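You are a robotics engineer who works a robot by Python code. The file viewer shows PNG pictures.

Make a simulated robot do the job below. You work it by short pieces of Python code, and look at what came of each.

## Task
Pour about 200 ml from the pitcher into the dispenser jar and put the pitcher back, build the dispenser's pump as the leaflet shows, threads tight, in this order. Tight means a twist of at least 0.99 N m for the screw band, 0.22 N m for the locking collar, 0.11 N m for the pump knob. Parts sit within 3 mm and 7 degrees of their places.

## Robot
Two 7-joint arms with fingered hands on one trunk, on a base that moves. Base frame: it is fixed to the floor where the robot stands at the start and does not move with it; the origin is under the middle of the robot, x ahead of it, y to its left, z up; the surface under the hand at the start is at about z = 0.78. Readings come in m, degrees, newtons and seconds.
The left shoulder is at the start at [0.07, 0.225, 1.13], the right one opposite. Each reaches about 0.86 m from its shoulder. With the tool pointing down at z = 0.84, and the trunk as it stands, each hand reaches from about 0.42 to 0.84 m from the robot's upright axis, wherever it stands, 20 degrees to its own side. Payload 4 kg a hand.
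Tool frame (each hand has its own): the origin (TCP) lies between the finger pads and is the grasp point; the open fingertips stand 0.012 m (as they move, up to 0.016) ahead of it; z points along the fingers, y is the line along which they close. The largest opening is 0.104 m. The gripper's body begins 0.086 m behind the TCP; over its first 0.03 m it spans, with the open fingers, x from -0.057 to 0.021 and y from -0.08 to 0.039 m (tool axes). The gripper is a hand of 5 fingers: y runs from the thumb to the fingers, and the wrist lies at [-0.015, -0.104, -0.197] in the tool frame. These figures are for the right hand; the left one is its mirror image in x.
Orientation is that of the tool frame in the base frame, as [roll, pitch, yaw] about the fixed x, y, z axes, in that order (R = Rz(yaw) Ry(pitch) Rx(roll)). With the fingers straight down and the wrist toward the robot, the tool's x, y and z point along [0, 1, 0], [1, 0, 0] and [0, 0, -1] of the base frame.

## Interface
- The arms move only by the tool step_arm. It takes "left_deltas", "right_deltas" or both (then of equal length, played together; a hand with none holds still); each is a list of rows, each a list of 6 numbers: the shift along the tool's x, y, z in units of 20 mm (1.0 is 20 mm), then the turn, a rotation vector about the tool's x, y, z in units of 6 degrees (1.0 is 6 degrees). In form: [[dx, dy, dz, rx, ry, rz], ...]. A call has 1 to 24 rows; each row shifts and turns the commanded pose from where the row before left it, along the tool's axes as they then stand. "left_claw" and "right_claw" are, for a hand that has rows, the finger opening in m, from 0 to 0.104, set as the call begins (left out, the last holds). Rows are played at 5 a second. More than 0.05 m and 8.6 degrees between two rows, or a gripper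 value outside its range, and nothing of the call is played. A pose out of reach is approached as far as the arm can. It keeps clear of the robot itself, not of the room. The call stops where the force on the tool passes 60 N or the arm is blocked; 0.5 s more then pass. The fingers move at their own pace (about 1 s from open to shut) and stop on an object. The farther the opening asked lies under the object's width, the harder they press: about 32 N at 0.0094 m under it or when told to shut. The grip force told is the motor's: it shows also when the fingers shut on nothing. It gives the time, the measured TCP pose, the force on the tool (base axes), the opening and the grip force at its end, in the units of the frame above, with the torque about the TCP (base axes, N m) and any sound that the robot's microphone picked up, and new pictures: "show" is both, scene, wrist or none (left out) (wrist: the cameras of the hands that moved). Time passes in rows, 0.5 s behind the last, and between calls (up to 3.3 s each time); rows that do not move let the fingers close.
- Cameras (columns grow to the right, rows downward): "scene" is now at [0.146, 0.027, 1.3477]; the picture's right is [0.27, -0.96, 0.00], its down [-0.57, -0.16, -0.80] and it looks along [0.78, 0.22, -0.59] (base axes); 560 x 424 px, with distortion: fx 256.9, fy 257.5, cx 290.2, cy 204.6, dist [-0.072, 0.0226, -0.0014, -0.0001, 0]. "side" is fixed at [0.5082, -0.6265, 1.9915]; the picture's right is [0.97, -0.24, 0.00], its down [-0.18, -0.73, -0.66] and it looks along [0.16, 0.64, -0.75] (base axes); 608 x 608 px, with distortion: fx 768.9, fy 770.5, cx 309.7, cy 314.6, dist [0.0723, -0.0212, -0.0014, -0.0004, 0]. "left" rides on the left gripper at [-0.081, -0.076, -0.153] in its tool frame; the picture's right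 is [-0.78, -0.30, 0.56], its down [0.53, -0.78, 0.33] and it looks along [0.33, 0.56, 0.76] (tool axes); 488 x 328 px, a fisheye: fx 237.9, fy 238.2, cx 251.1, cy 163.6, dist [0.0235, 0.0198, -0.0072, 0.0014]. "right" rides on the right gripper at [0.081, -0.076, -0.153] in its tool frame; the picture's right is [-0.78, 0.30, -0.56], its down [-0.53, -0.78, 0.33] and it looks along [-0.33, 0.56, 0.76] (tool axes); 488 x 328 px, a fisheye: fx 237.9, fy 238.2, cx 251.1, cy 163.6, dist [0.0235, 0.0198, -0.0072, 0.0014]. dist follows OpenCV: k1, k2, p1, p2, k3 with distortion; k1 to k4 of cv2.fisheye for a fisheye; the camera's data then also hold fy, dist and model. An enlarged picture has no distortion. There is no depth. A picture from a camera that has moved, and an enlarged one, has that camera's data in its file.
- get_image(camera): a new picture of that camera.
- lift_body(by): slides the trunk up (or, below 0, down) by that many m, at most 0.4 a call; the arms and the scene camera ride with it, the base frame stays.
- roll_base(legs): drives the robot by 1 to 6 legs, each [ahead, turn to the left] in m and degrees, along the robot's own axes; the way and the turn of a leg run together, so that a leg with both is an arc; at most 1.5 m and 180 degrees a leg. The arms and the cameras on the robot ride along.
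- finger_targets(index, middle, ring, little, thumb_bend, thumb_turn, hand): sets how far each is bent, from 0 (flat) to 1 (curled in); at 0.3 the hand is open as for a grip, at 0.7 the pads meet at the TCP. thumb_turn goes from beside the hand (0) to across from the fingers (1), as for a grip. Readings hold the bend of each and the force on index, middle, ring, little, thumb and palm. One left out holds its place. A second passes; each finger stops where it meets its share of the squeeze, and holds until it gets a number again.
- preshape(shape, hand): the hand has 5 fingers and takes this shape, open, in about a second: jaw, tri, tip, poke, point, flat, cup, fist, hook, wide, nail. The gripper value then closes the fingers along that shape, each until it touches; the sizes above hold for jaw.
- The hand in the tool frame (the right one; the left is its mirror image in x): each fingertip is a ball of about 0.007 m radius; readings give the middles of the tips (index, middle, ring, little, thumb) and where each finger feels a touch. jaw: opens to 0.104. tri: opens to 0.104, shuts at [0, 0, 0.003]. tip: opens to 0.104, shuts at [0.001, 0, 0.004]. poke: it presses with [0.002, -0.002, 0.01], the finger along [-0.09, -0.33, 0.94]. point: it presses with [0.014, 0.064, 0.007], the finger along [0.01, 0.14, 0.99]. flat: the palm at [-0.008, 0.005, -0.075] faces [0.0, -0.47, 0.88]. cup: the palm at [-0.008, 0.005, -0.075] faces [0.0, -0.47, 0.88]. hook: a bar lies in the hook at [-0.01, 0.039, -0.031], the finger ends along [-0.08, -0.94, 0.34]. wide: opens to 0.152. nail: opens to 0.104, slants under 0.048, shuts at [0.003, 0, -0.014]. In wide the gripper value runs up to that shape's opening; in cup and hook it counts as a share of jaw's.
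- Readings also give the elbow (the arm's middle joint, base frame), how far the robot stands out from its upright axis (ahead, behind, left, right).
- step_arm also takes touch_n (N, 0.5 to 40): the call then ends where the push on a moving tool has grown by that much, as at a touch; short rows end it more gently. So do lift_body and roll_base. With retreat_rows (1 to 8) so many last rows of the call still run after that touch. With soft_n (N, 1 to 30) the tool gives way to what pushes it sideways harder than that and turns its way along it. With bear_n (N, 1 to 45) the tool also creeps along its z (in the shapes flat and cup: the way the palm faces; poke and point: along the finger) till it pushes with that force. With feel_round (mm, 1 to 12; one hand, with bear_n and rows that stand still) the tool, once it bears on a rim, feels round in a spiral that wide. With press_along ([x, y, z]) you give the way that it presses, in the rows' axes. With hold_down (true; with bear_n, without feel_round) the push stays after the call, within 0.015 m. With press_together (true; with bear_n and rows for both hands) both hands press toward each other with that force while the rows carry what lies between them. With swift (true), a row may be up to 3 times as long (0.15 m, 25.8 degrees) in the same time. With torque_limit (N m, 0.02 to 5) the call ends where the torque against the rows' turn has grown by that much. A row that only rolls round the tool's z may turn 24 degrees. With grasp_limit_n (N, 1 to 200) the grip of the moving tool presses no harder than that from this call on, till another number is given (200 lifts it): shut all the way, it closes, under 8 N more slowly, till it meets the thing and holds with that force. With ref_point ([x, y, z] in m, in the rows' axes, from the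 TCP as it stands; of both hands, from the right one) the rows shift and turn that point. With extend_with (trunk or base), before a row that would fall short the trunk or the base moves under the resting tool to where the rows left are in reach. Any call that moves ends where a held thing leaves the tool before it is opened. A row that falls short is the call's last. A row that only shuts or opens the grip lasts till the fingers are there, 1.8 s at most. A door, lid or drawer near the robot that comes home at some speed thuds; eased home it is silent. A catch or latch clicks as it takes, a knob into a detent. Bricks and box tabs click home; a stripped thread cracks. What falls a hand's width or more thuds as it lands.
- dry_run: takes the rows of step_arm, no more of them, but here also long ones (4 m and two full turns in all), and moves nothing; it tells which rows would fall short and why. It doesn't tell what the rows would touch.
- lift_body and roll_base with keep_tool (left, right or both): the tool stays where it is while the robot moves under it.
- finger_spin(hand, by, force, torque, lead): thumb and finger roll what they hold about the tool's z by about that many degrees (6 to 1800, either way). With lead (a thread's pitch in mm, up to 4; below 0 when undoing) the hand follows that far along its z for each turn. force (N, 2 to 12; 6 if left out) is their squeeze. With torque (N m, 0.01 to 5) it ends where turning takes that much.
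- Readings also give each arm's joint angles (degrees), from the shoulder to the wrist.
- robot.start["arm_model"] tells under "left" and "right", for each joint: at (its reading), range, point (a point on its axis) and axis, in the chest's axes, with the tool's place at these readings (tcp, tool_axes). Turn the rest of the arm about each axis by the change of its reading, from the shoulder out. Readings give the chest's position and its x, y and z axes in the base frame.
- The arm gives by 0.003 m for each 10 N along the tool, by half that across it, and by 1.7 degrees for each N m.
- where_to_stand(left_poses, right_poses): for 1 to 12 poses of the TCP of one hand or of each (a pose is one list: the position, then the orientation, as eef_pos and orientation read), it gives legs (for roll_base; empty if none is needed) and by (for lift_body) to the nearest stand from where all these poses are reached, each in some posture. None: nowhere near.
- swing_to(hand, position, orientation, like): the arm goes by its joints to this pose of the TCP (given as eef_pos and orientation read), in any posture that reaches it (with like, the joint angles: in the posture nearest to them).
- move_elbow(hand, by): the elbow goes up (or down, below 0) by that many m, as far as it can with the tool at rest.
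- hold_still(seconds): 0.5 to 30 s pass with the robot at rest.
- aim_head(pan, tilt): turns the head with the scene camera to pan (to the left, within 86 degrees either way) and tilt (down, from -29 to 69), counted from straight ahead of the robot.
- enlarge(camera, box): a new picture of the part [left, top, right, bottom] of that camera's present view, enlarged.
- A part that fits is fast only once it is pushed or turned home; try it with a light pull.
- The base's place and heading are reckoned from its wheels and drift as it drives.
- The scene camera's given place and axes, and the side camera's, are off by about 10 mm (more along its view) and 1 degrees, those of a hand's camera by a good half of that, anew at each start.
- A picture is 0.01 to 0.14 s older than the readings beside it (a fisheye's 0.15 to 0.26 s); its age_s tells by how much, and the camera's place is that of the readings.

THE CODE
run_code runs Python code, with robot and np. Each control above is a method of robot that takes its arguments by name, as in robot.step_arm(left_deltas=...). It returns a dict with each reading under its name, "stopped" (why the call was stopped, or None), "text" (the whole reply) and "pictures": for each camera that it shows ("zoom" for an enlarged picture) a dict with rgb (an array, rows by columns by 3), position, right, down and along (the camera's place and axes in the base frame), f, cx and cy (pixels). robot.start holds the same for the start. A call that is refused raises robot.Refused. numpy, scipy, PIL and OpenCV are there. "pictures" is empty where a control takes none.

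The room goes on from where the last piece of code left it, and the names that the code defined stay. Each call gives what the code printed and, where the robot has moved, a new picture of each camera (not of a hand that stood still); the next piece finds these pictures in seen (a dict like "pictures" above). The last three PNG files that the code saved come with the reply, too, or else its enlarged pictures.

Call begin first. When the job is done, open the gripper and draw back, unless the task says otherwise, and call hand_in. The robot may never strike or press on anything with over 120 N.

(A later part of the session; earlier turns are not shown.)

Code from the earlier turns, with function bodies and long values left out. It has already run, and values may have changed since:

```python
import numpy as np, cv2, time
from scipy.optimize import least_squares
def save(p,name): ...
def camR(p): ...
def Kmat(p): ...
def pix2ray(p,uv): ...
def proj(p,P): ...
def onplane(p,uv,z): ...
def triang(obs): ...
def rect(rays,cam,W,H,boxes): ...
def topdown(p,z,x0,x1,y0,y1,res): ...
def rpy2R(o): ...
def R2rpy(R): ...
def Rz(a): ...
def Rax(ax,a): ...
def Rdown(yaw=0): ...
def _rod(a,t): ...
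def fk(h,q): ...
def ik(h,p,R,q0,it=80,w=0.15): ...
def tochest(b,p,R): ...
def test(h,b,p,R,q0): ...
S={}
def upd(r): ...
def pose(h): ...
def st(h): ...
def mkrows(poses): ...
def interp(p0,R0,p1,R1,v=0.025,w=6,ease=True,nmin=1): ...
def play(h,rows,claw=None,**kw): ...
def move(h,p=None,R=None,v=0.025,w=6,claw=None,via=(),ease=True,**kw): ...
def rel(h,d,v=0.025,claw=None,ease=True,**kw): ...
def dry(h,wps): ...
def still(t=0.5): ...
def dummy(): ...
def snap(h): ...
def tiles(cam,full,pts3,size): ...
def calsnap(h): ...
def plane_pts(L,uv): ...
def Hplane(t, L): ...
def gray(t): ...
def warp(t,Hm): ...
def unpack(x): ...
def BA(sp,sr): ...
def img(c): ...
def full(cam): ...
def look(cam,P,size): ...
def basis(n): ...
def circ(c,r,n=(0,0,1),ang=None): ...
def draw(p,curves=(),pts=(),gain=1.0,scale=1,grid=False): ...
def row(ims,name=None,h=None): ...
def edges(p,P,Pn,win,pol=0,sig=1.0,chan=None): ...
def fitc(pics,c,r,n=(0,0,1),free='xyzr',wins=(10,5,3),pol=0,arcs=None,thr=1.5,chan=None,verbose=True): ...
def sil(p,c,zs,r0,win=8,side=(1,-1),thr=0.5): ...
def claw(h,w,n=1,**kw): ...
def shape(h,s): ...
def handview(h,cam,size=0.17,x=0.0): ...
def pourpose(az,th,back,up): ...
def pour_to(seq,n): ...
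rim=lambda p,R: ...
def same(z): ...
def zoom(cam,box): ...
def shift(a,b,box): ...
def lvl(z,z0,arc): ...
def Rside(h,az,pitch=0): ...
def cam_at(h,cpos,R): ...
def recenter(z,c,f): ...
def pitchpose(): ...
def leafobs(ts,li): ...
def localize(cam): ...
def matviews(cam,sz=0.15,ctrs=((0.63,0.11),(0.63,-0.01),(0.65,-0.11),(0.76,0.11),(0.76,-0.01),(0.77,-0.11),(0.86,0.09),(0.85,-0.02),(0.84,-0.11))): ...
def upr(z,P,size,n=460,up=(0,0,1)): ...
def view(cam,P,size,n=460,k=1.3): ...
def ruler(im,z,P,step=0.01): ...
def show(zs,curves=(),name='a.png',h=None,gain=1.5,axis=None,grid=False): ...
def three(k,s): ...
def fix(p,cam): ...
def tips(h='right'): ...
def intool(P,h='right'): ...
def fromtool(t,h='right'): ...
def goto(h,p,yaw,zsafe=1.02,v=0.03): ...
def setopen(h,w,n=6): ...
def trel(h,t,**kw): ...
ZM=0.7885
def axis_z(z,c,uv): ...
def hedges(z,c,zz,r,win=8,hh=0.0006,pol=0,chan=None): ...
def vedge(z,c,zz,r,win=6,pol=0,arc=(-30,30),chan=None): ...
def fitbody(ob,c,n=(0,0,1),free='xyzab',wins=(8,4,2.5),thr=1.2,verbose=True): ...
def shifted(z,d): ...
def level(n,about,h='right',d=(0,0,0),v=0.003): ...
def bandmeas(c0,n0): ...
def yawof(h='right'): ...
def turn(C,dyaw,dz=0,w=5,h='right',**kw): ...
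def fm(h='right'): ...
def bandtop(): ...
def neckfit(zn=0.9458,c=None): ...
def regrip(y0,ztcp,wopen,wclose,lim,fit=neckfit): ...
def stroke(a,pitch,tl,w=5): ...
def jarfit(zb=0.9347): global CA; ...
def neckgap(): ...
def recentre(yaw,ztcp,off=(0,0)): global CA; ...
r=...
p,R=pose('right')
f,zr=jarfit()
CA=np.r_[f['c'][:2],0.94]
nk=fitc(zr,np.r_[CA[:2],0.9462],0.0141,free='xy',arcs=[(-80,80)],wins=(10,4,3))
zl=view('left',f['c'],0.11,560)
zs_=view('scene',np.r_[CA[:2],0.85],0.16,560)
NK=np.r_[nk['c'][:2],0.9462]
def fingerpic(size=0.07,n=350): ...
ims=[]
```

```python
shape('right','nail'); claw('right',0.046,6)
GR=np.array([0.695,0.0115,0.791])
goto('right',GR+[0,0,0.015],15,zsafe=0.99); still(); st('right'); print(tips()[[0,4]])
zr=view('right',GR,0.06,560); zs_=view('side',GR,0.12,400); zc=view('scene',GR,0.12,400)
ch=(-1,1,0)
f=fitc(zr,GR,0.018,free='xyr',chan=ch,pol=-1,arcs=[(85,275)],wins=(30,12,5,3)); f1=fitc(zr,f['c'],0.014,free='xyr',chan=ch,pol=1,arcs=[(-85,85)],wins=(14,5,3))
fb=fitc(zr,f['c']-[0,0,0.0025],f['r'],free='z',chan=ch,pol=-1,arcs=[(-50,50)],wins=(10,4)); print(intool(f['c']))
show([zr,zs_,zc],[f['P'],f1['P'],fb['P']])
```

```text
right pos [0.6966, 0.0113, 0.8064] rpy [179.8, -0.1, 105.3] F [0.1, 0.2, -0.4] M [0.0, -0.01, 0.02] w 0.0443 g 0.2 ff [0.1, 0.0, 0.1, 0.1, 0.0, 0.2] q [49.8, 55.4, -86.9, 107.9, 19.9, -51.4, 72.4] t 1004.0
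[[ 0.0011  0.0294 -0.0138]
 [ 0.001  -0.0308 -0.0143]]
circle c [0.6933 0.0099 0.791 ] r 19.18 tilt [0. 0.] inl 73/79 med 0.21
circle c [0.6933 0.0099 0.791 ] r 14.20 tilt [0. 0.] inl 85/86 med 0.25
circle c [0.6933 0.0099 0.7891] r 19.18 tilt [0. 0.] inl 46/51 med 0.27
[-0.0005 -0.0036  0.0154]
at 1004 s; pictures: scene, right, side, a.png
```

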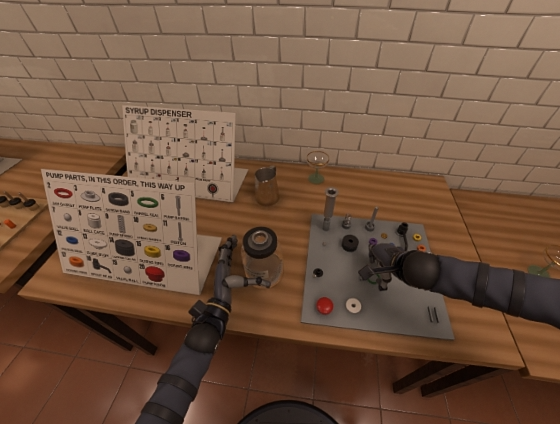

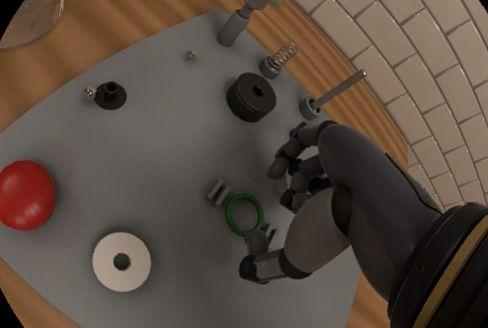

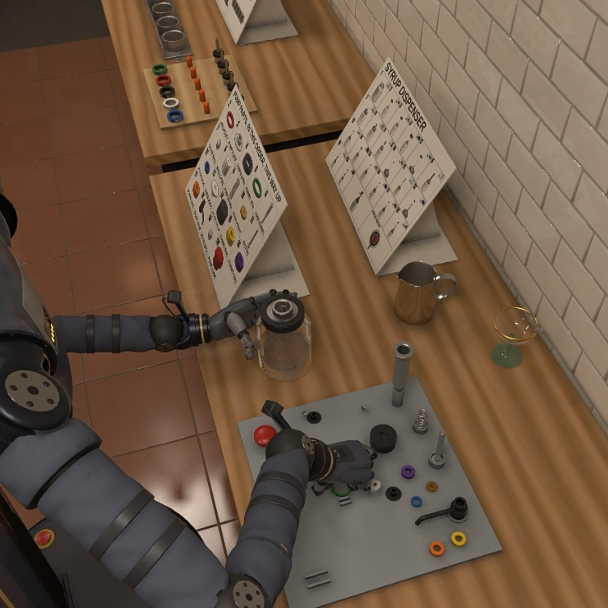

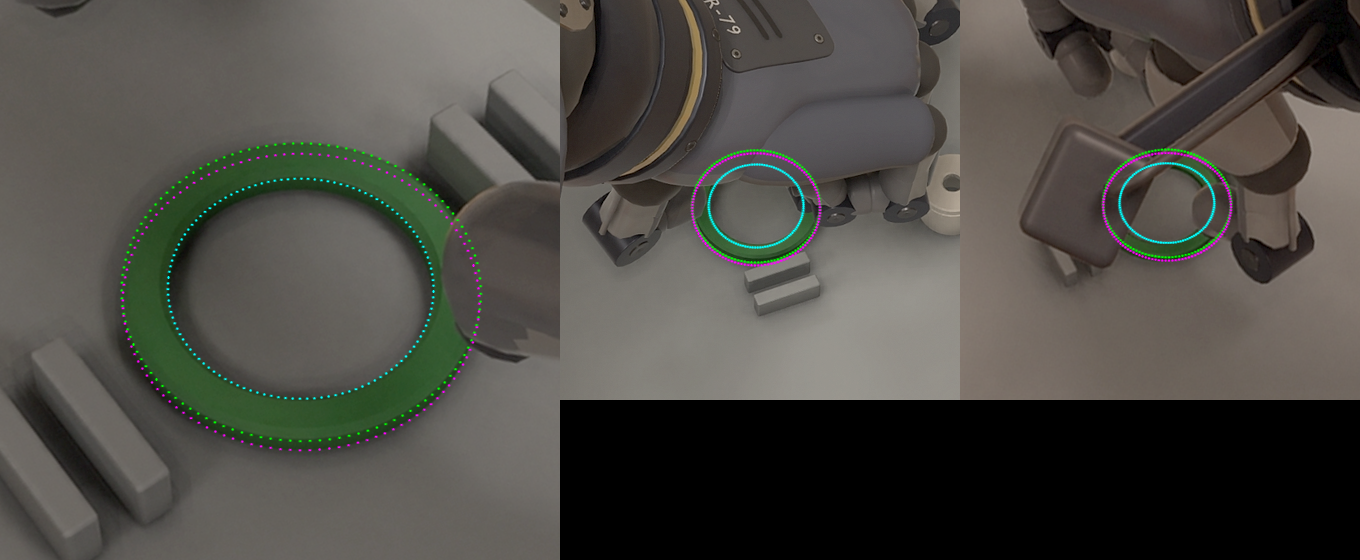

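```python
def nailpick(c,w,x0=0.0015,lim=5):
    d=intool(c); trel('right',[d[0]-x0,d[1]+0.0004,0]); 
    rel('right',[0,0,ZM-0.0062+0.004-pose('right')[0][2]],v=0.005,touch_n=3)
    r=rel('right',[0,0,-0.007],v=0.001,ease=False,touch_n=2); print('touch z',pose('right')[0][2],S['right_finger forces'],tips()[[0,4]].tolist())
    upd(robot.step_arm(right_deltas=[[0]*6]*4,bear_n=3)); print('bear z',pose('right')[0][2],S['right_finger forces'])
    upd(robot.step_arm(right_deltas=[[0]*6]*7,right_claw=float(max(0,w-0.012)),grasp_limit_n=lim,bear_n=3)); st('right'); print(tips()[[0,4]].tolist(),S['right_touch'])
    rel('right',[0,0,0.025],v=0.005); still(); st('right'); print(tips()[[0,4]].tolist(),S['right_touch'])
nailpick(f['c'],0.038)
c0=fromtool([0.0015,0,-0.009]); zr=view('right',c0,0.07,500)
show([zr,view('side',c0,0.12,500)])
```

```text
STOPPED: stopped in row 7 (right hand): the force on the tool changed by as much as was asked; the commanded pose now lies on the row's line, as far along as the tool got
touch z 0.7822 [0.3, 0.0, 0.1, 0.0, 0.4, 0.1] [[0.0011, 0.0294, -0.0138], [0.001, -0.0308, -0.0143]]
bear z 0.7819 [0.9, 0.0, 0.0, 0.0, 0.9, 0.0]
right pos [0.6934, 0.0086, 0.7814] rpy [179.7, -0.1, 105.3] F [-0.3, 0.2, 4.7] M [0.04, 0.03, 0.0] w 0.0319 g 5.3 ff [6.1, 0.0, 0.0, 0.0, 6.5, 0.0] q [48.3, 54.2, -88.6, 104.8, 16.6, -48.8, 74.8] t 1010.8
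[[0.0023, 0.0224, -0.0132], [0.0017, -0.0254, -0.0149]] [[0.0029, 0.0183, -0.0089], None, None, None, [0.0043, -0.0205, -0.009]]
right pos [0.6937, 0.0105, 0.8032] rpy [179.7, -0.1, 105.3] F [-0.8, 0.4, -0.3] M [0.0, -0.04, -0.02] w 0.0311 g 4.5 ff [4.9, 0.0, 0.0, 0.1, 4.5, 0.0] q [50.0, 55.8, -87.7, 108.4, 19.3, -51.3, 73.2] t 1013.3
[[0.0023, 0.0227, -0.0138], [0.0017, -0.0254, -0.0149]] [[0.0014, 0.0183, -0.0087], None, None, None, [0.0033, -0.0203, -0.0089]]
at 1013 s; pictures: scene, right, side, a.png
```

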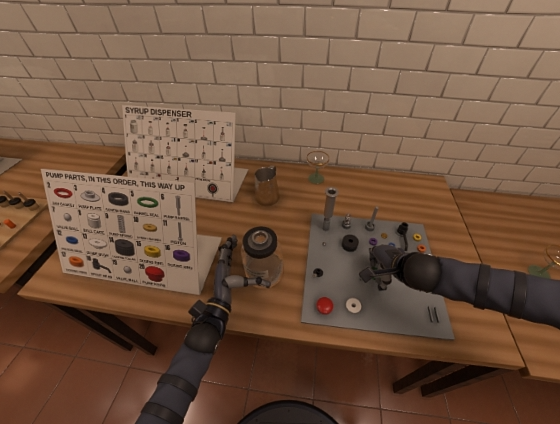

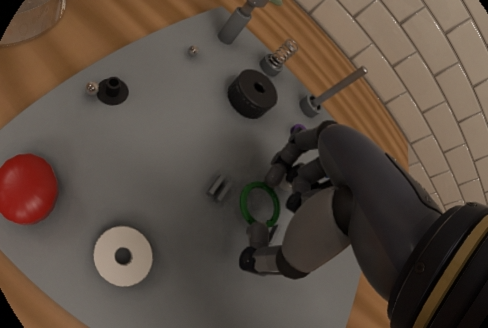

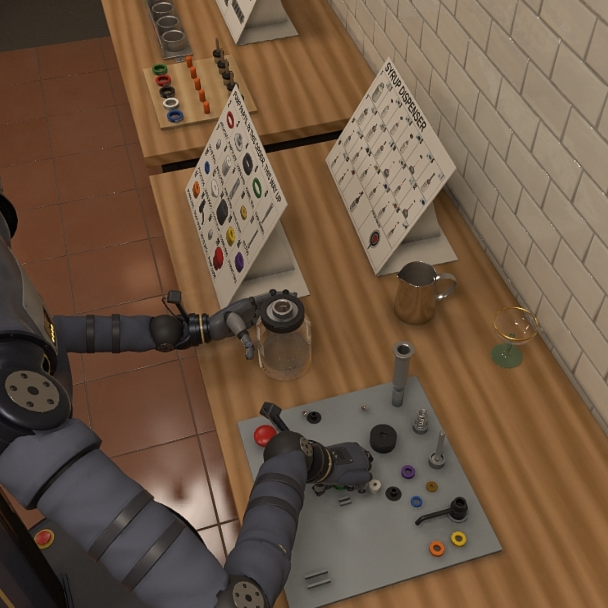

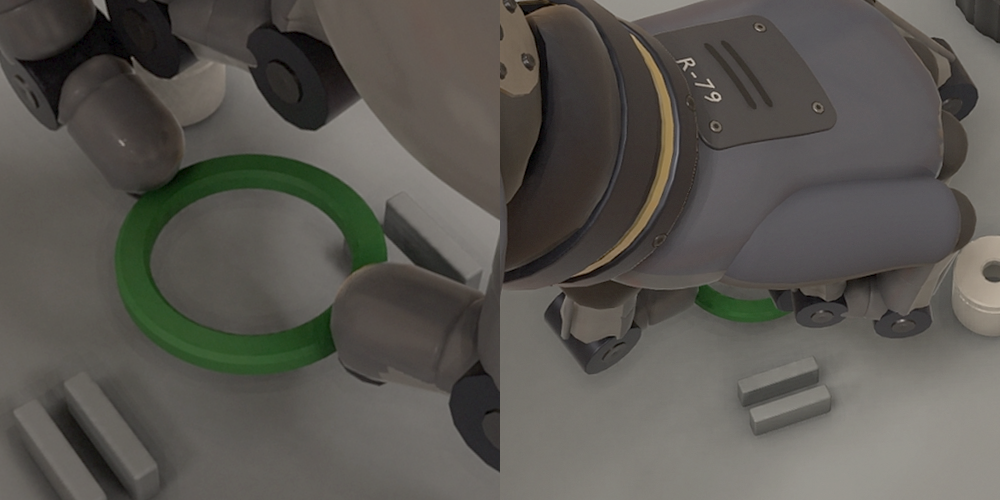

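```python
YJ=62; RJ=Rdown(YJ); tS=np.array([0.002,-0.001,-0.008])
goto('right',NK+[0,0,0.014]-RJ@tS,YJ,zsafe=0.99); still(); st('right')
zr=view('right',NK+[0,0,0.007],0.07,560); zl=view('left',NK+[0,0,0.007],0.07,560)
show([zr,zl],[circ(NK,0.0141),circ(fromtool(tS),0.019)],axis=NK)
```

```text
right pos [0.66, 0.3094, 0.9525] rpy [-179.6, 0.0, 151.6] F [0.2, 0.1, -0.7] M [-0.01, 0.02, 0.01] w 0.0311 g 2.5 ff [2.7, 0.0, 0.1, 0.0, 2.5, 0.0] q [72.0, 19.6, -85.3, 97.8, 55.3, -58.4, 30.7] t 1019.7
at 1020 s; pictures: scene, right, side, a.png
```

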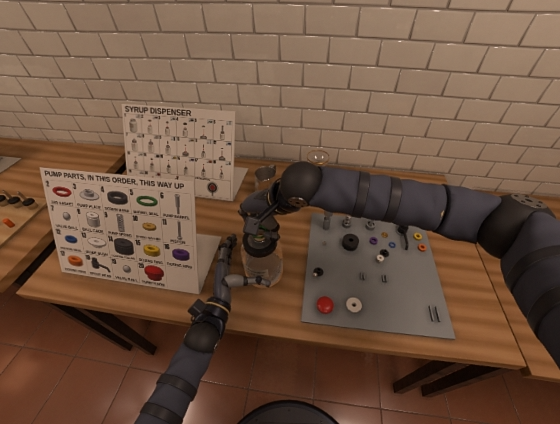

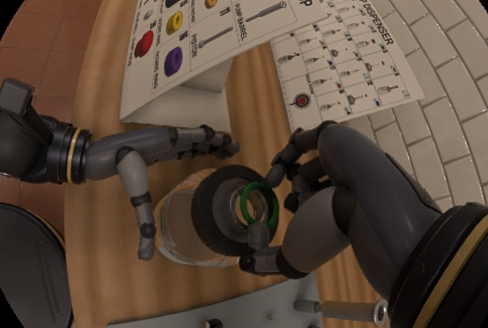

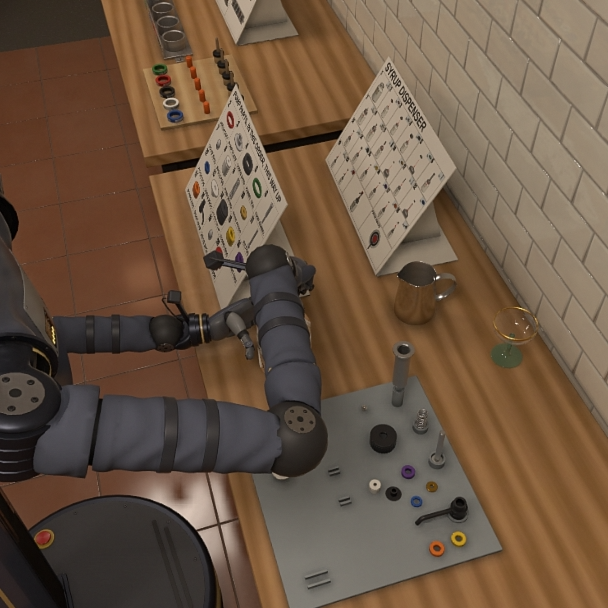

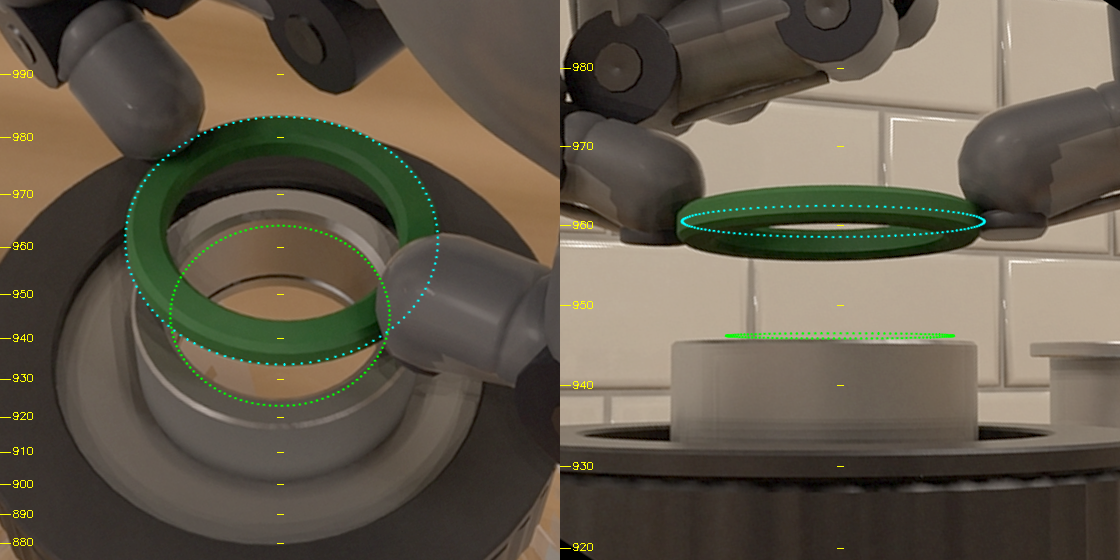

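```python
ch=(-1,1,0)
a=fitc(zr,np.r_[NK[:2],0.9612],0.0193,free='xyr',chan=ch,pol=-1,arcs=[(-90,20),(150,220)],wins=(10,4,3))
a2=fitc(zr,a['c'],0.0137,free='xyr',chan=ch,pol=1,arcs=[(-90,30),(130,270)],wins=(10,4,3))
n_=fitc(zr,NK,0.0141,free='xy',arcs=[(-70,30)],wins=(8,4,3)); n2=fitc(zr,NK-[0,0,0.0005],0.0187,free='xy',arcs=[(-70,30),(150,210)],wins=(6,4,3))
o=hedges(zl,NK,0.940,0.0188,win=20); print(o, (n_['c']-a2['c'])*1000,(n_['c']-a2['c'])@o[2]*1000)
show([zr],[a['P'],a2['P'],n_['P'],n2['P']])
```

```text
circle c [0.6572 0.3093 0.9612] r 18.86 tilt [0. 0.] inl 79/89 med 0.25
circle c [0.6569 0.3101 0.9612] r 12.58 tilt [0. 0.] inl 68/97 med 0.65
circle c [0.6571 0.3098 0.9462] r 14.10 tilt [0. 0.] inl 47/50 med 0.03
circle c [0.6574 0.31   0.9457] r 18.70 tilt [0. 0.] inl 48/48 med 0.21
(np.float64(-0.00036805459602872213), np.float64(0.020631497334841254), array([-0.364 , -0.9314,  0.    ])) [  0.1049  -0.3108 -15.    ] 0.25131648639114584
at 1020 s; pictures: a.png
```

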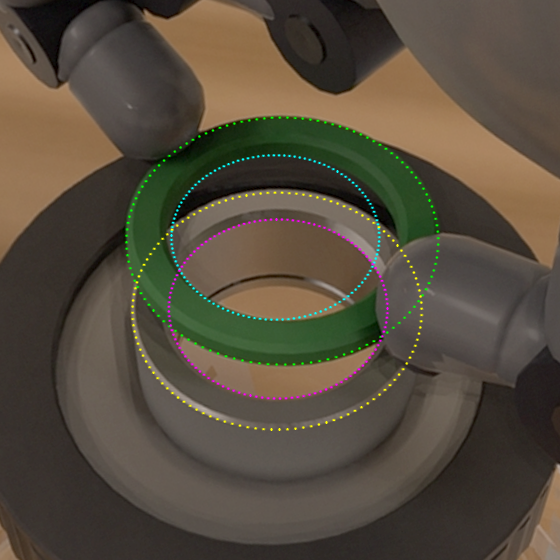

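```python
z0=pose('right')[0][2]
rel('right',[0.0001,0.00075,-0.008],v=0.003)
r=rel('right',[0,0,-0.0062],v=0.0006,ease=False,touch_n=1.5); print(z0-pose('right')[0][2]); st('right')
zl0=view('left',NK+[0,0,0.002],0.06,460)
claw('right',0.046,5); rel('right',[0,0,0.02],v=0.005); still()
zr=view('right',NK+[0,0,0.002],0.06,460); zl=view('left',NK+[0,0,0.002],0.06,460)
show([zl0,zl,zr],axis=NK)
```

```text
STOPPED: stopped in row 10 (right hand): the force on the tool changed by as much as was asked; the commanded pose now lies on the row's line, as far along as the tool got
0.012399999999999967
right pos [0.6612, 0.3095, 0.9401] rpy [-179.6, 0.0, 151.6] F [0.3, -0.3, 0.7] M [0.03, 0.0, -0.01] w 0.0315 g 2.7 ff [3.1, 0.0, 0.1, 0.0, 3.1, 0.0] q [70.8, 19.4, -85.8, 96.9, 54.1, -57.3, 30.6] t 1023.5
at 1027 s; pictures: scene, right, side, a.png
```

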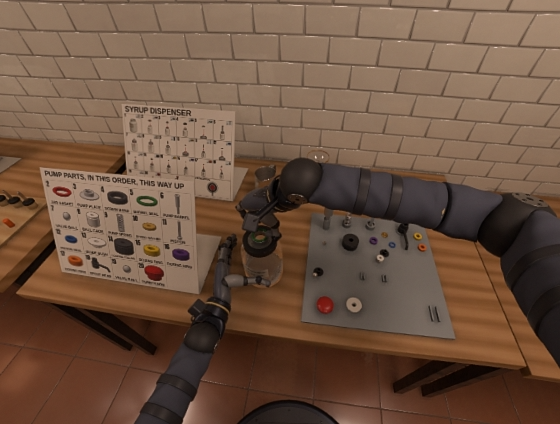

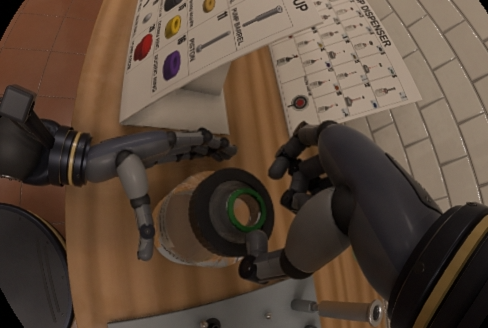

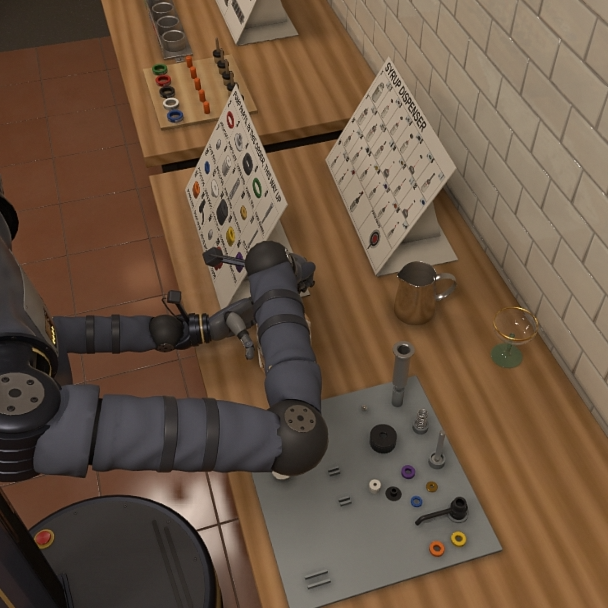

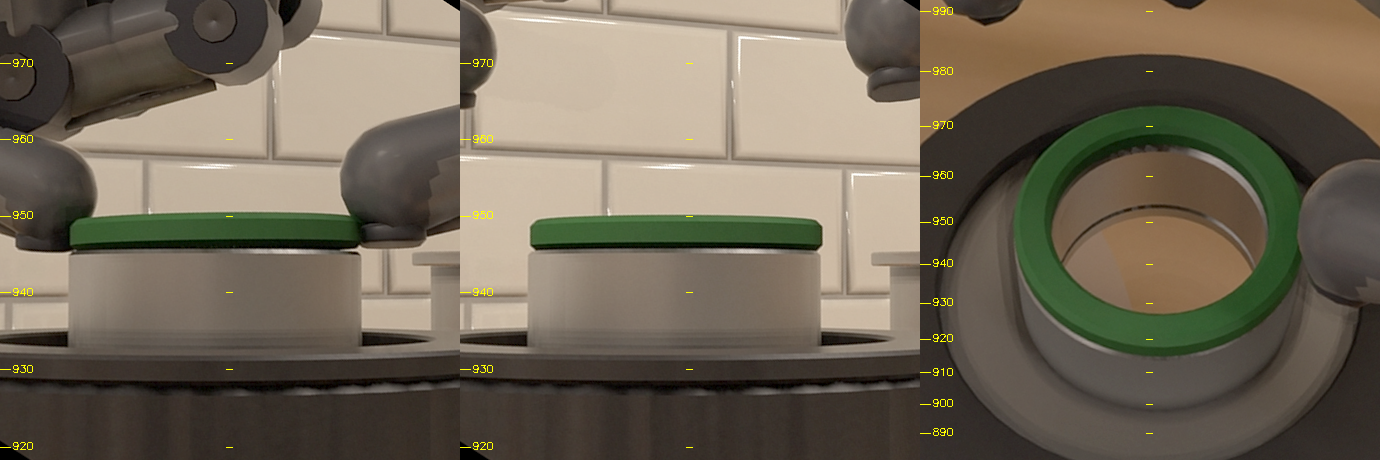

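```python
SE=np.array([0.6571,0.3097,0.9502])
rel('right',[0,0,0.03]); shape('right','tri'); claw('right',0.052,6)
BR=np.array([0.841,0.154,0.950])
goto('right',BR+[0,0,0.03],35,zsafe=1.0); still(); st('right')
zr=view('right',BR,0.06,500); zl=view('left',BR-[0,0,0.06],0.2,500); zc=view('scene',BR-[0,0,0.06],0.2,500); zd=view('side',BR-[0,0,0.06],0.2,500)
show([zr,zl,zc,zd],axis=BR,grid=True,h=440)
```

```text
right pos [0.8417, 0.155, 0.9818] rpy [179.8, -0.3, 125.3] F [0.4, 0.0, -0.6] M [-0.05, 0.01, -0.02] w 0.0521 g 0.1 ff [0.0, 0.1, 0.0, 0.0, 0.1, 0.0] q [75.3, 32.4, -78.9, 81.0, 61.9, -56.9, 26.7] t 1035.3
at 1035 s; pictures: scene, right, side, a.png
```

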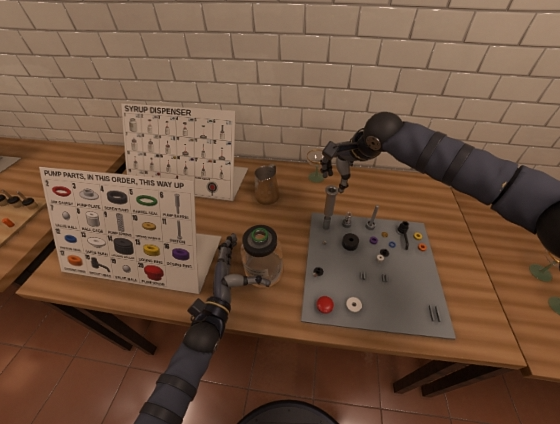

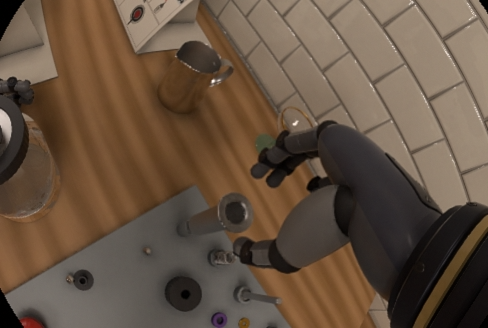

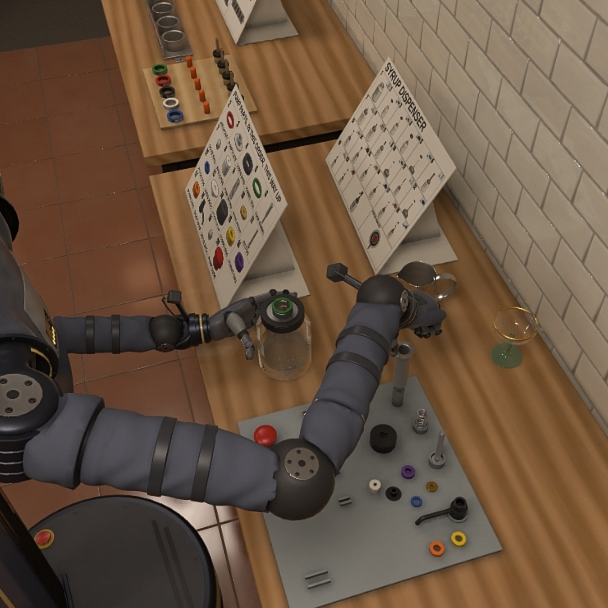

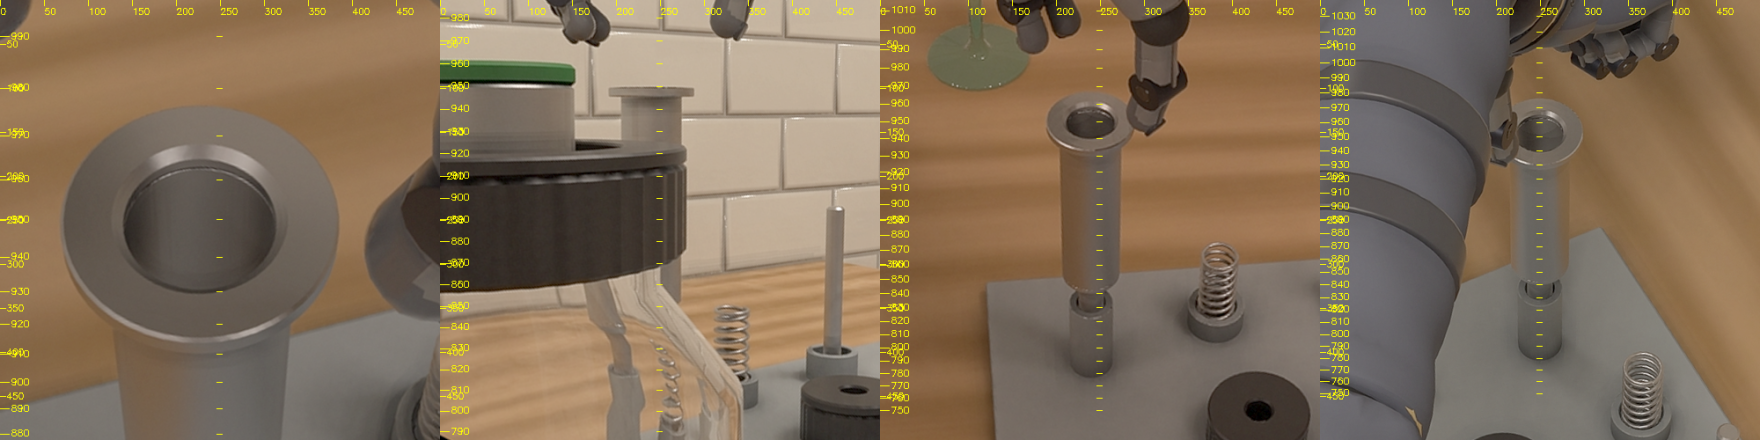

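```python
c0=onplane(zr,(228,252),0.950)
f=fitc([zr,zc,zd],c0,0.0188,free='xyzr',arcs=[(100,260)],wins=(10,5,3)); 
f=fitc(zr,np.r_[c0[:2],0.9497],0.0188,free='xyr',arcs=[(80,280)],wins=(10,5,3)); fb=fitc(zr,f['c']-[0,0,0.0015],0.0103,free='zr',arcs=[(-70,70)],wins=(6,3))
d=intool(f['c']); print(d)
trel('right',[d[0]-0.0003,d[1]+0.0005,0]); rel('right',[0,0,0.9505-pose('right')[0][2]],v=0.005,touch_n=2); still(); st('right')
zl=view('left',f['c'],0.08,500); zr=view('right',f['c'],0.08,500)
show([zr,zl],[f['P']]+[circ(fromtool(t),0.007) for t in tips()[[0,1,4]]],axis=f['c'])
```

```text
circle c [0.8418 0.1567 0.9509] r 18.40 tilt [0. 0.] inl 148/190 med 0.35
circle c [0.8422 0.1564 0.9497] r 18.79 tilt [0. 0.] inl 86/101 med 0.50
circle c [0.8422 0.1564 0.9485] r 10.73 tilt [0. 0.] inl 33/47 med 0.27
[0.0007 0.0011 0.0321]
right pos [0.8412, 0.1573, 0.9497] rpy [179.9, -0.3, 125.3] F [0.2, -0.4, -0.5] M [0.0, 0.03, 0.0] w 0.0521 g 0.1 ff [0.0, 0.0, 0.0, 0.0, 0.0, 0.0] q [72.4, 31.5, -79.5, 79.2, 59.6, -54.0, 26.7] t 1038.5
at 1038 s; pictures: scene, right, side, a.png
```

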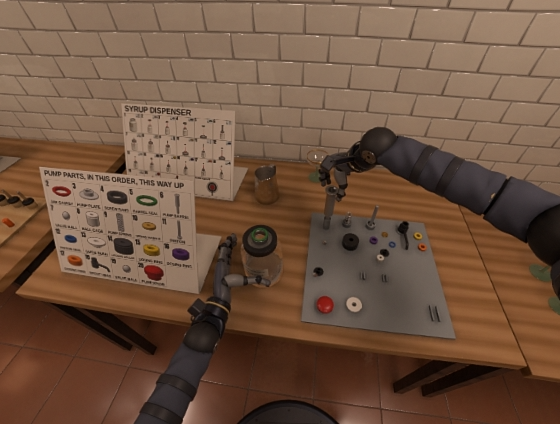

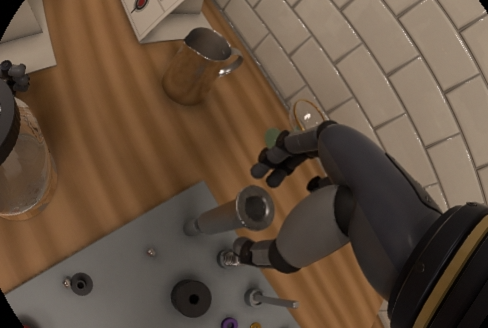

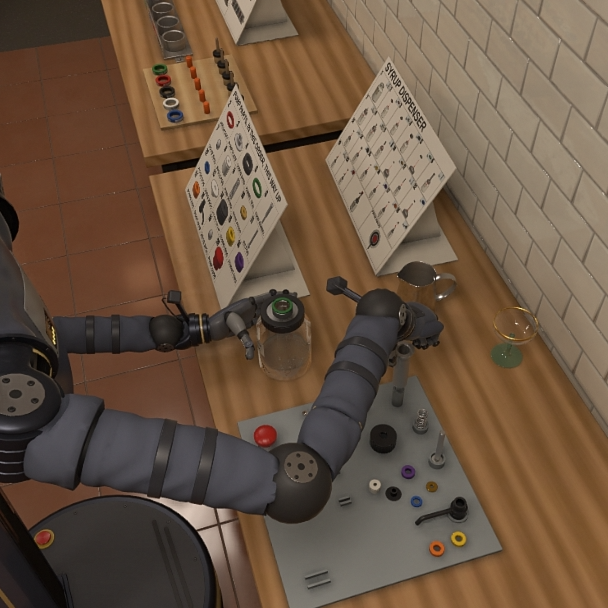

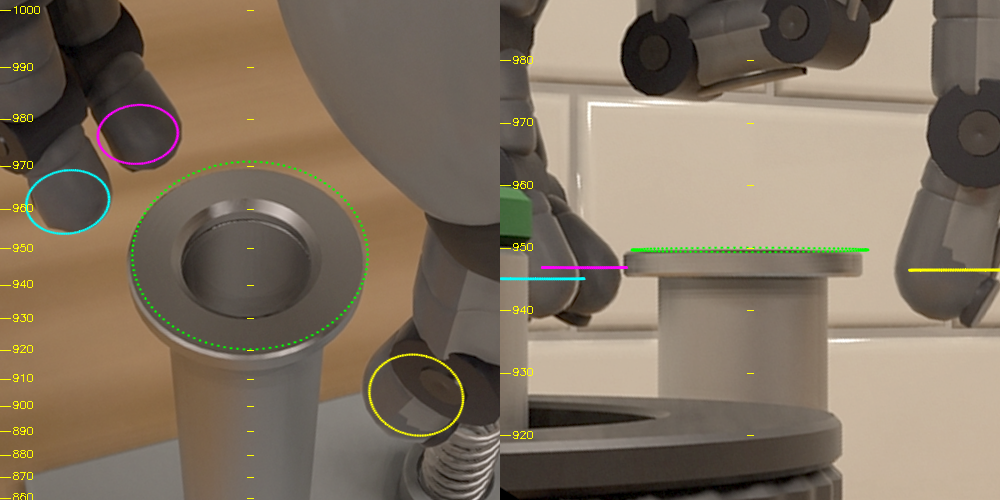

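```python
claw('right',0.02,8,grasp_limit_n=5); claw('right',0.015,3,grasp_limit_n=12); st('right'); print(S['right_touch'])
r=rel('right',[0,0,0.05],v=0.003,touch_n=6); print(still(3)['right_mean force'],S['right_touch']); st('right')
p,R=pose('right'); zl=view('left',p+[0,0,-0.02],0.08,400); zc=view('scene',p+[0,0,-0.08],0.2,400); zd=view('side',p+[0,0,-0.08],0.2,400)
show([zl,zc,zd],axis=p)
```

```text
right pos [0.8413, 0.157, 0.9493] rpy [179.9, -0.3, 125.3] F [-0.2, -0.1, -0.2] M [-0.03, 0.03, -0.03] w 0.0293 g 11.9 ff [7.3, 5.3, 0.1, 0.0, 12.4, 0.0] q [72.4, 31.5, -79.5, 79.1, 59.6, -54.0, 26.7] t 1041.6
[[0.008, 0.0172, 0.003], [-0.0066, 0.0165, 0.0027], None, None, [0.0006, -0.0198, 0.0033]]
[0.06, 0.04, -1.14] [[0.0085, 0.0151, -0.0006], [-0.0044, 0.0107, 0.0002], None, None, [0.0018, -0.0136, -0.0027]]
right pos [0.8424, 0.1566, 0.9992] rpy [179.9, -0.3, 125.3] F [-0.1, -0.4, -2.1] M [-0.03, 0.03, -0.01] w 0.0253 g 11.9 ff [7.4, 2.2, 0.0, 0.0, 8.6, 0.1] q [77.4, 32.4, -78.8, 81.4, 63.3, -58.6, 26.7] t 1048.9
at 1049 s; pictures: scene, right, side, a.png
```

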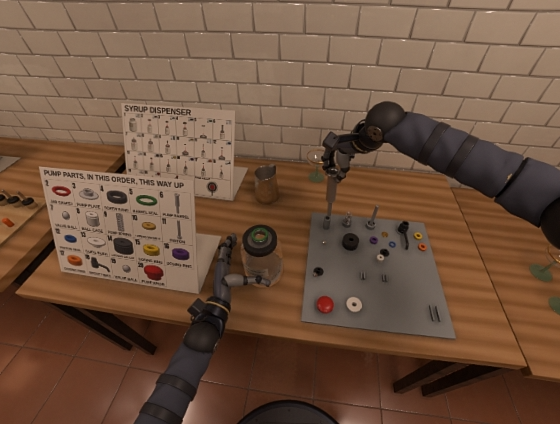

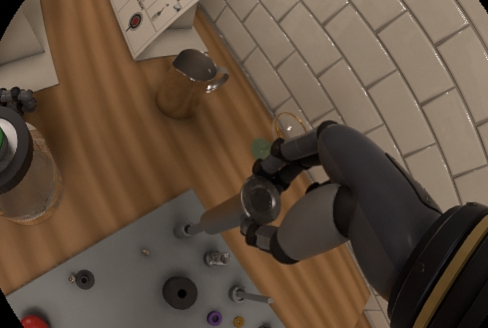

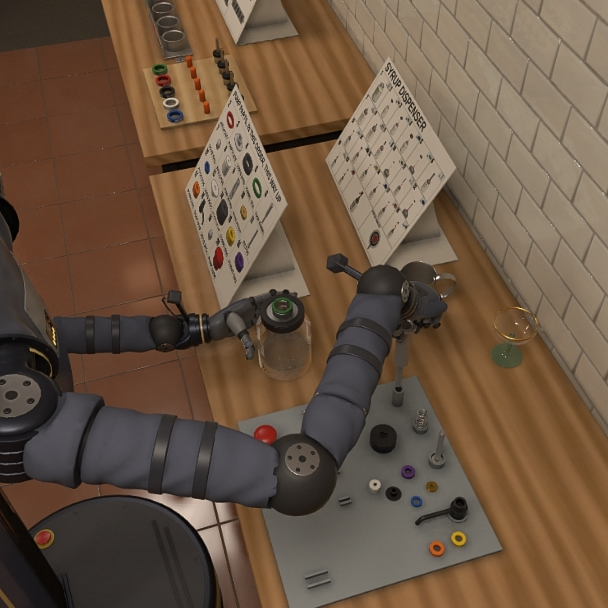

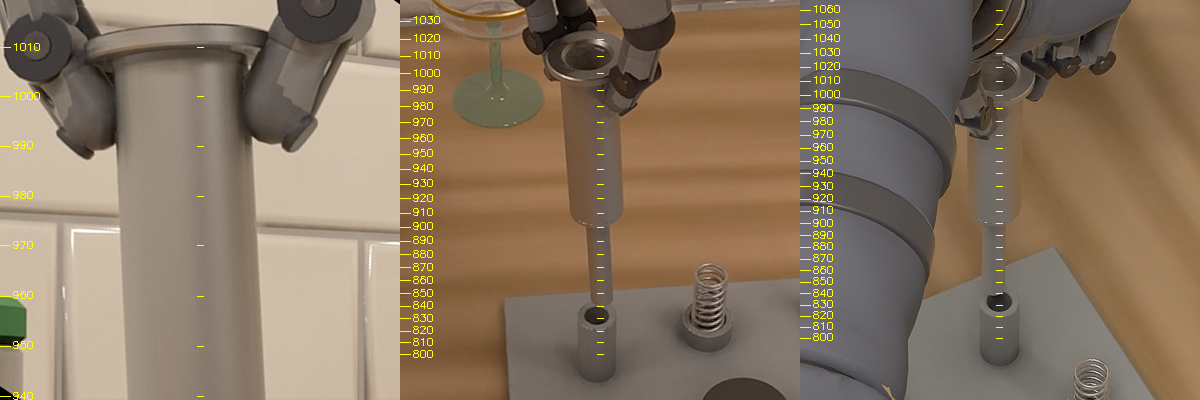

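```python
rel('right',[0,0,0.118],v=0.015); move('right',np.r_[SE[:2],1.117],RJ,v=0.02,w=4); still(); st('right'); print(S['right_touch'])
P_=SE+[0,0,0.06]
zl=view('left',P_,0.16,600); zc=view('scene',P_,0.18,600); zd=view('side',P_,0.18,600); zr=view('right',P_,0.12,600)
show([zl,zc,zd,zr],axis=SE,h=480)
```

```text
right pos [0.6569, 0.3091, 1.1173] rpy [-179.9, 0.3, 151.8] F [-0.3, 0.1, -0.9] M [0.0, 0.0, 0.02] w 0.0238 g 11.7 ff [7.6, 2.7, 0.1, 0.0, 8.6, 0.2] q [87.6, 18.7, -75.6, 100.0, 71.9, -71.6, 30.1] t 1054.8
[[0.0082, 0.0147, -0.0005], [-0.0053, 0.0097, 0.0017], None, None, [0.0009, -0.0148, -0.0027]]
at 1055 s; pictures: scene, right, side, a.png
```

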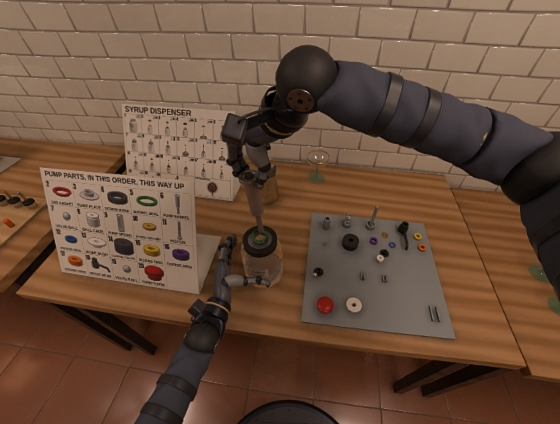

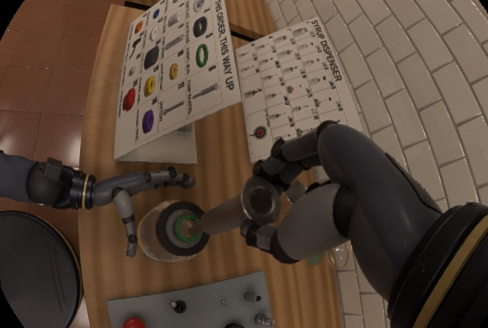

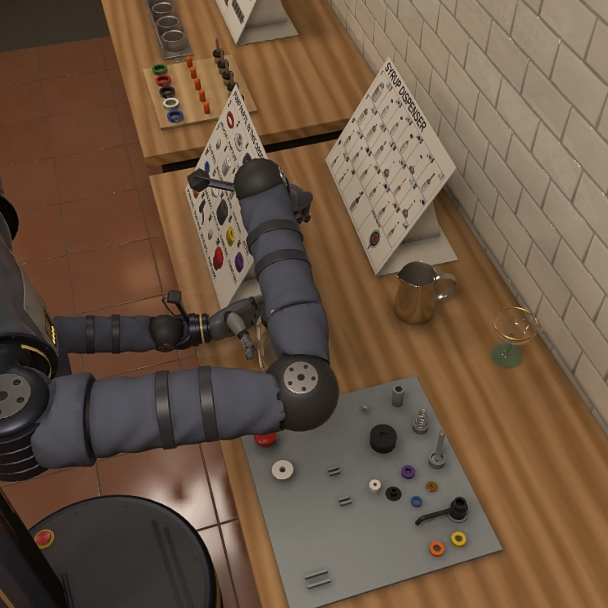

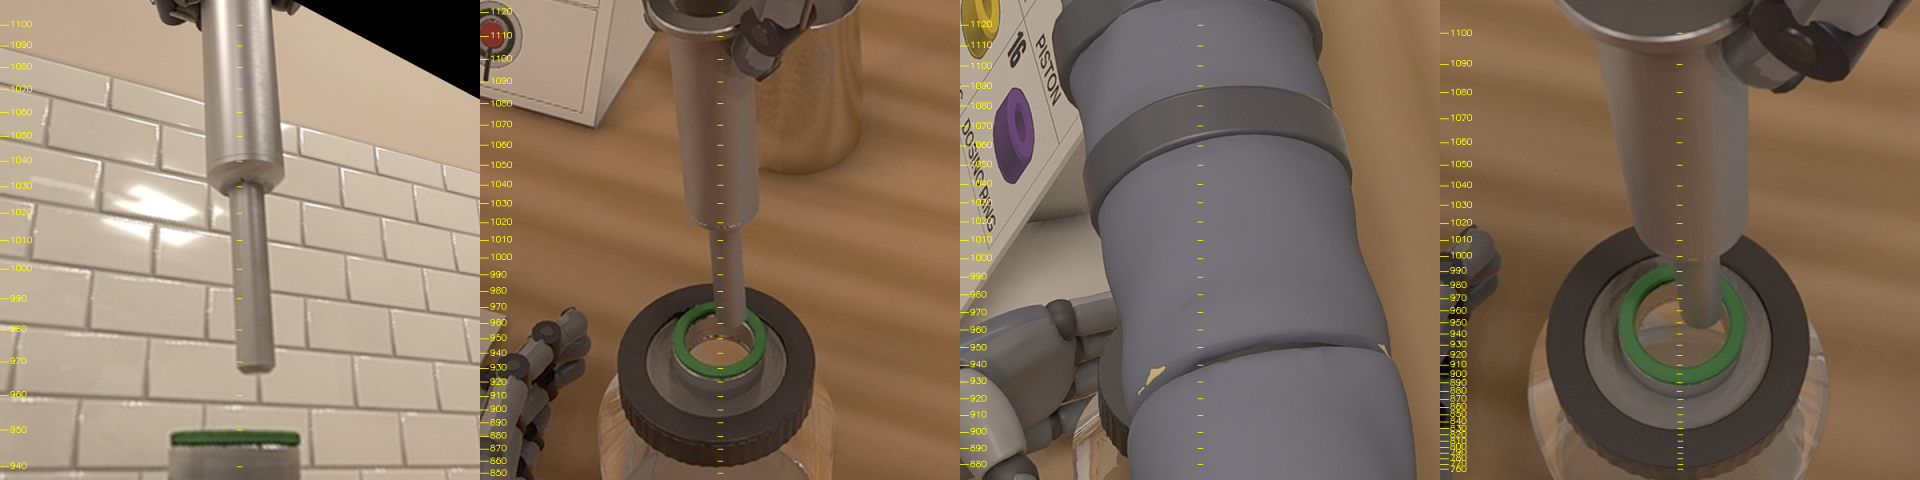

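```python
lib10=r'''
def silpts(p,c,n,r,ts):
    A=np.array(c)+np.outer(ts,n); out=[]
    v=A-p['position']; v-=np.outer(v@n,n); D=np.linalg.norm(v,axis=1,keepdims=True); d=v/D; l=np.cross(d,n)
    return [(A+r*(sg*l*np.sqrt(1-(r/D)**2)-d*(r/D)),sg*l) for sg in (-1,1)]
def fitaxis(ob,c,n=(0,0,1),free='xyab',wins=(14,6,3),thr=1.0,verbose=True):
    """ob: (picture, radius, t0, t1[, sides]); t along the axis from c. Each outline pair may differ in radius."""
    x=np.r_[c[:2],np.array(n[:2],float)/n[2],np.zeros(len(ob))]; fi=[i for i,k in enumerate('xyab') if k in free]+list(range(4,len(x)))
    def ax(x):
        nn=np.r_[x[2:4],1];return np.r_[x[:2],c[2]],nn/np.linalg.norm(nn)
    for win in wins:
        D=[]
        for k,o in enumerate(ob):
            p,r,t0,t1=o[:4];ts=np.linspace(t0,t1,30)
            for si,(P,l) in enumerate(silpts(p,*ax(x),r+x[4+k],ts)):
                if len(o)>4 and si not in o[4]: continue
                q,nn,e,ok=edges(p,P,P+0.0005*l,win);ok&=e>thr
                if ok.any(): D.append((k,si,ts[ok],q[ok],nn[ok]))
        def res(y,split=False):
            z=x.copy();z[fi]=y
            o=[np.sum((proj(ob[k][0],silpts(ob[k][0],*ax(z),ob[k][1]+z[4+k],ts)[si][0])-q)*nn,axis=1) for k,si,ts,q,nn in D]
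            return o if split else np.concatenate(o+[z[4:]/0.0001])
        y=x[fi]
        for fs in (win/2,0.7): y=least_squares(res,y,loss='cauchy',f_scale=fs,x_scale=[0.02 if i in(2,3) else 0.001 for i in fi]).x
        x[fi]=y
    cc,nn=ax(x)
    if verbose: print('axis c',np.round(cc*1000,2),'tilt',np.round(np.degrees(np.arctan(x[2:4])),2),'dr',np.round(x[4:]*1000,2),'res',[(len(e),round(float(np.median(abs(e))),1)) for e in res(y,True)])
    return dict(c=cc,n=nn,P=lambda p:[P for o in ob if o[0] is p for P,l in silpts(p,cc,nn,o[1],np.linspace(o[2],o[3],15))])
def showaxis(f,zs,name='a.png',h=None,extra=(),axis=None):
    ims=[draw(z,f['P'](z)+list(extra),gain=1.5) for z in zs]
    if axis is not None: ims=[ruler(i,z,axis) for i,z in zip(ims,zs)]
    row(ims,name,h)
GREEN=(-1,1,0)
def regseal(z):
    """shift a picture's camera so that the green seal stands at SE"""
    el=np.degrees(np.arcsin(-(SE-z['position'])[2]/np.linalg.norm(SE-z['position'])))
    if el<12:
        off,rr,l=hedges(z,SE,SE[2]-0.0025,0.019,win=20,chan=GREEN,pol=-1); dz=SE[2]-vedge(z,SE+off*l,SE[2],0.018,win=8,chan=GREEN,arc=(-40,40),pol=0)
        d=-off*l+[0,0,dz if abs(dz)<0.0025 else 0]
    else:
        f=fitc(z,SE-[0,0,0.002],0.0191,free='xy',chan=GREEN,pol=-1,arcs=[(-120,120)],wins=(12,5,3),verbose=False); d=SE-[0,0,0.002]-f['c']
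    print('reg',z.get('cam'),np.round(d*1000,2),end='; '); return shifted(z,d)
'''
open('lib10.py','w').write(lib10); exec(lib10)
Z=[regseal(z) for z in (zl,zc,zr)]
ob=[(Z[0],0.0055,-0.055,-0.008),(Z[0],0.013,0.012,0.06),(Z[1],0.0055,-0.03,-0.018),(Z[1],0.013,0.008,0.055),(Z[2],0.013,0.01,0.05)]
f=fitaxis(ob,SE+[0,-0.002,0.08],[0,0.04,1],wins=(14,6,3))
showaxis(f,Z,h=480)
```

```text
reg left [-0.49 -1.28  1.49]; reg scene [-0.61 -0.33  0.  ]; reg right [-0.78  0.53  0.  ]; axis c [ 654.09  307.09 1030.2 ] tilt [-0.45  3.04] dr [0.41 0.44 0.38 0.5  0.44] res [(29, 0.0), (30, 0.0), (30, 0.0), (30, 0.0), (30, 0.0), (30, 0.0), (30, 0.2), (30, 0.3), (30, 0.5), (30, 0.3)]
at 1055 s; pictures: a.png
```

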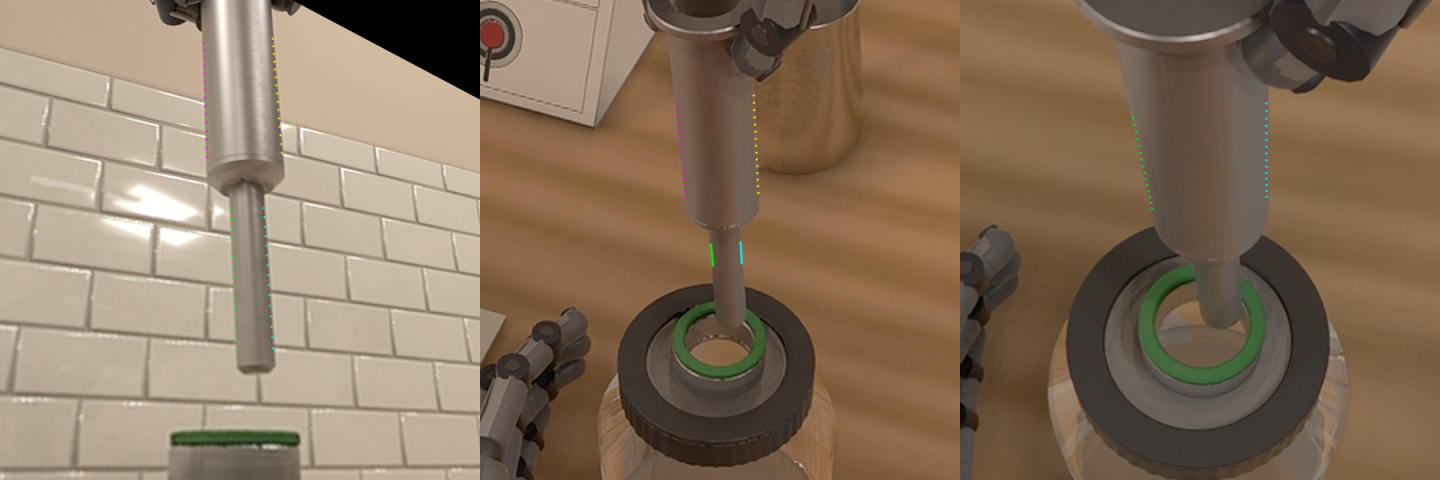

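```python
level(f['n'],f['c'],d=np.r_[SE[:2]-f['c'][:2],0]); r=rel('right',[0,0,-0.066],v=0.005,touch_n=2); still(); st('right')
def barrelmeas(zb):
    P_=SE+[0,0,0.025]
    Z=[regseal(view(c,P_,s,600)) for c,s in (('left',0.1),('scene',0.12),('right',0.09))]
    t0=zb+0.008-0.98
    f=fitaxis([(Z[0],0.01345,t0,t0+0.05),(Z[1],0.01345,t0+0.004,t0+0.05),(Z[2],0.01345,t0+0.004,t0+0.045)],np.r_[SE[:2],0.98],wins=(10,5,3))
    showaxis(f,Z,h=460,axis=SE); return f
f=barrelmeas(0.962); print((f['c']+f['n']*(0.955-0.98)-SE)*1000)
```

```text
right pos [0.6603, 0.3073, 1.0497] rpy [177.7, -1.8, 151.8] F [-0.4, 0.2, -0.9] M [-0.04, -0.01, -0.02] w 0.0238 g 12.1 ff [7.5, 2.6, 0.0, 0.0, 8.7, 0.0] q [79.2, 21.5, -78.1, 102.1, 64.4, -64.2, 30.3] t 1060.3
reg left [-0.39 -1.01  0.95]; reg scene [-0.44 -0.14  0.  ]; reg right [-0.12  0.41  0.  ]; axis c [657.19 309.57 980.  ] tilt [-0.2   0.34] dr [0.05 0.01 0.02] res [(30, 0.0), (30, 0.0), (30, 0.5), (30, 0.5), (28, 0.5), (30, 0.3)]
[ 0.1767 -0.2762  4.8006]
at 1060 s; pictures: scene, right, side, a.png
```

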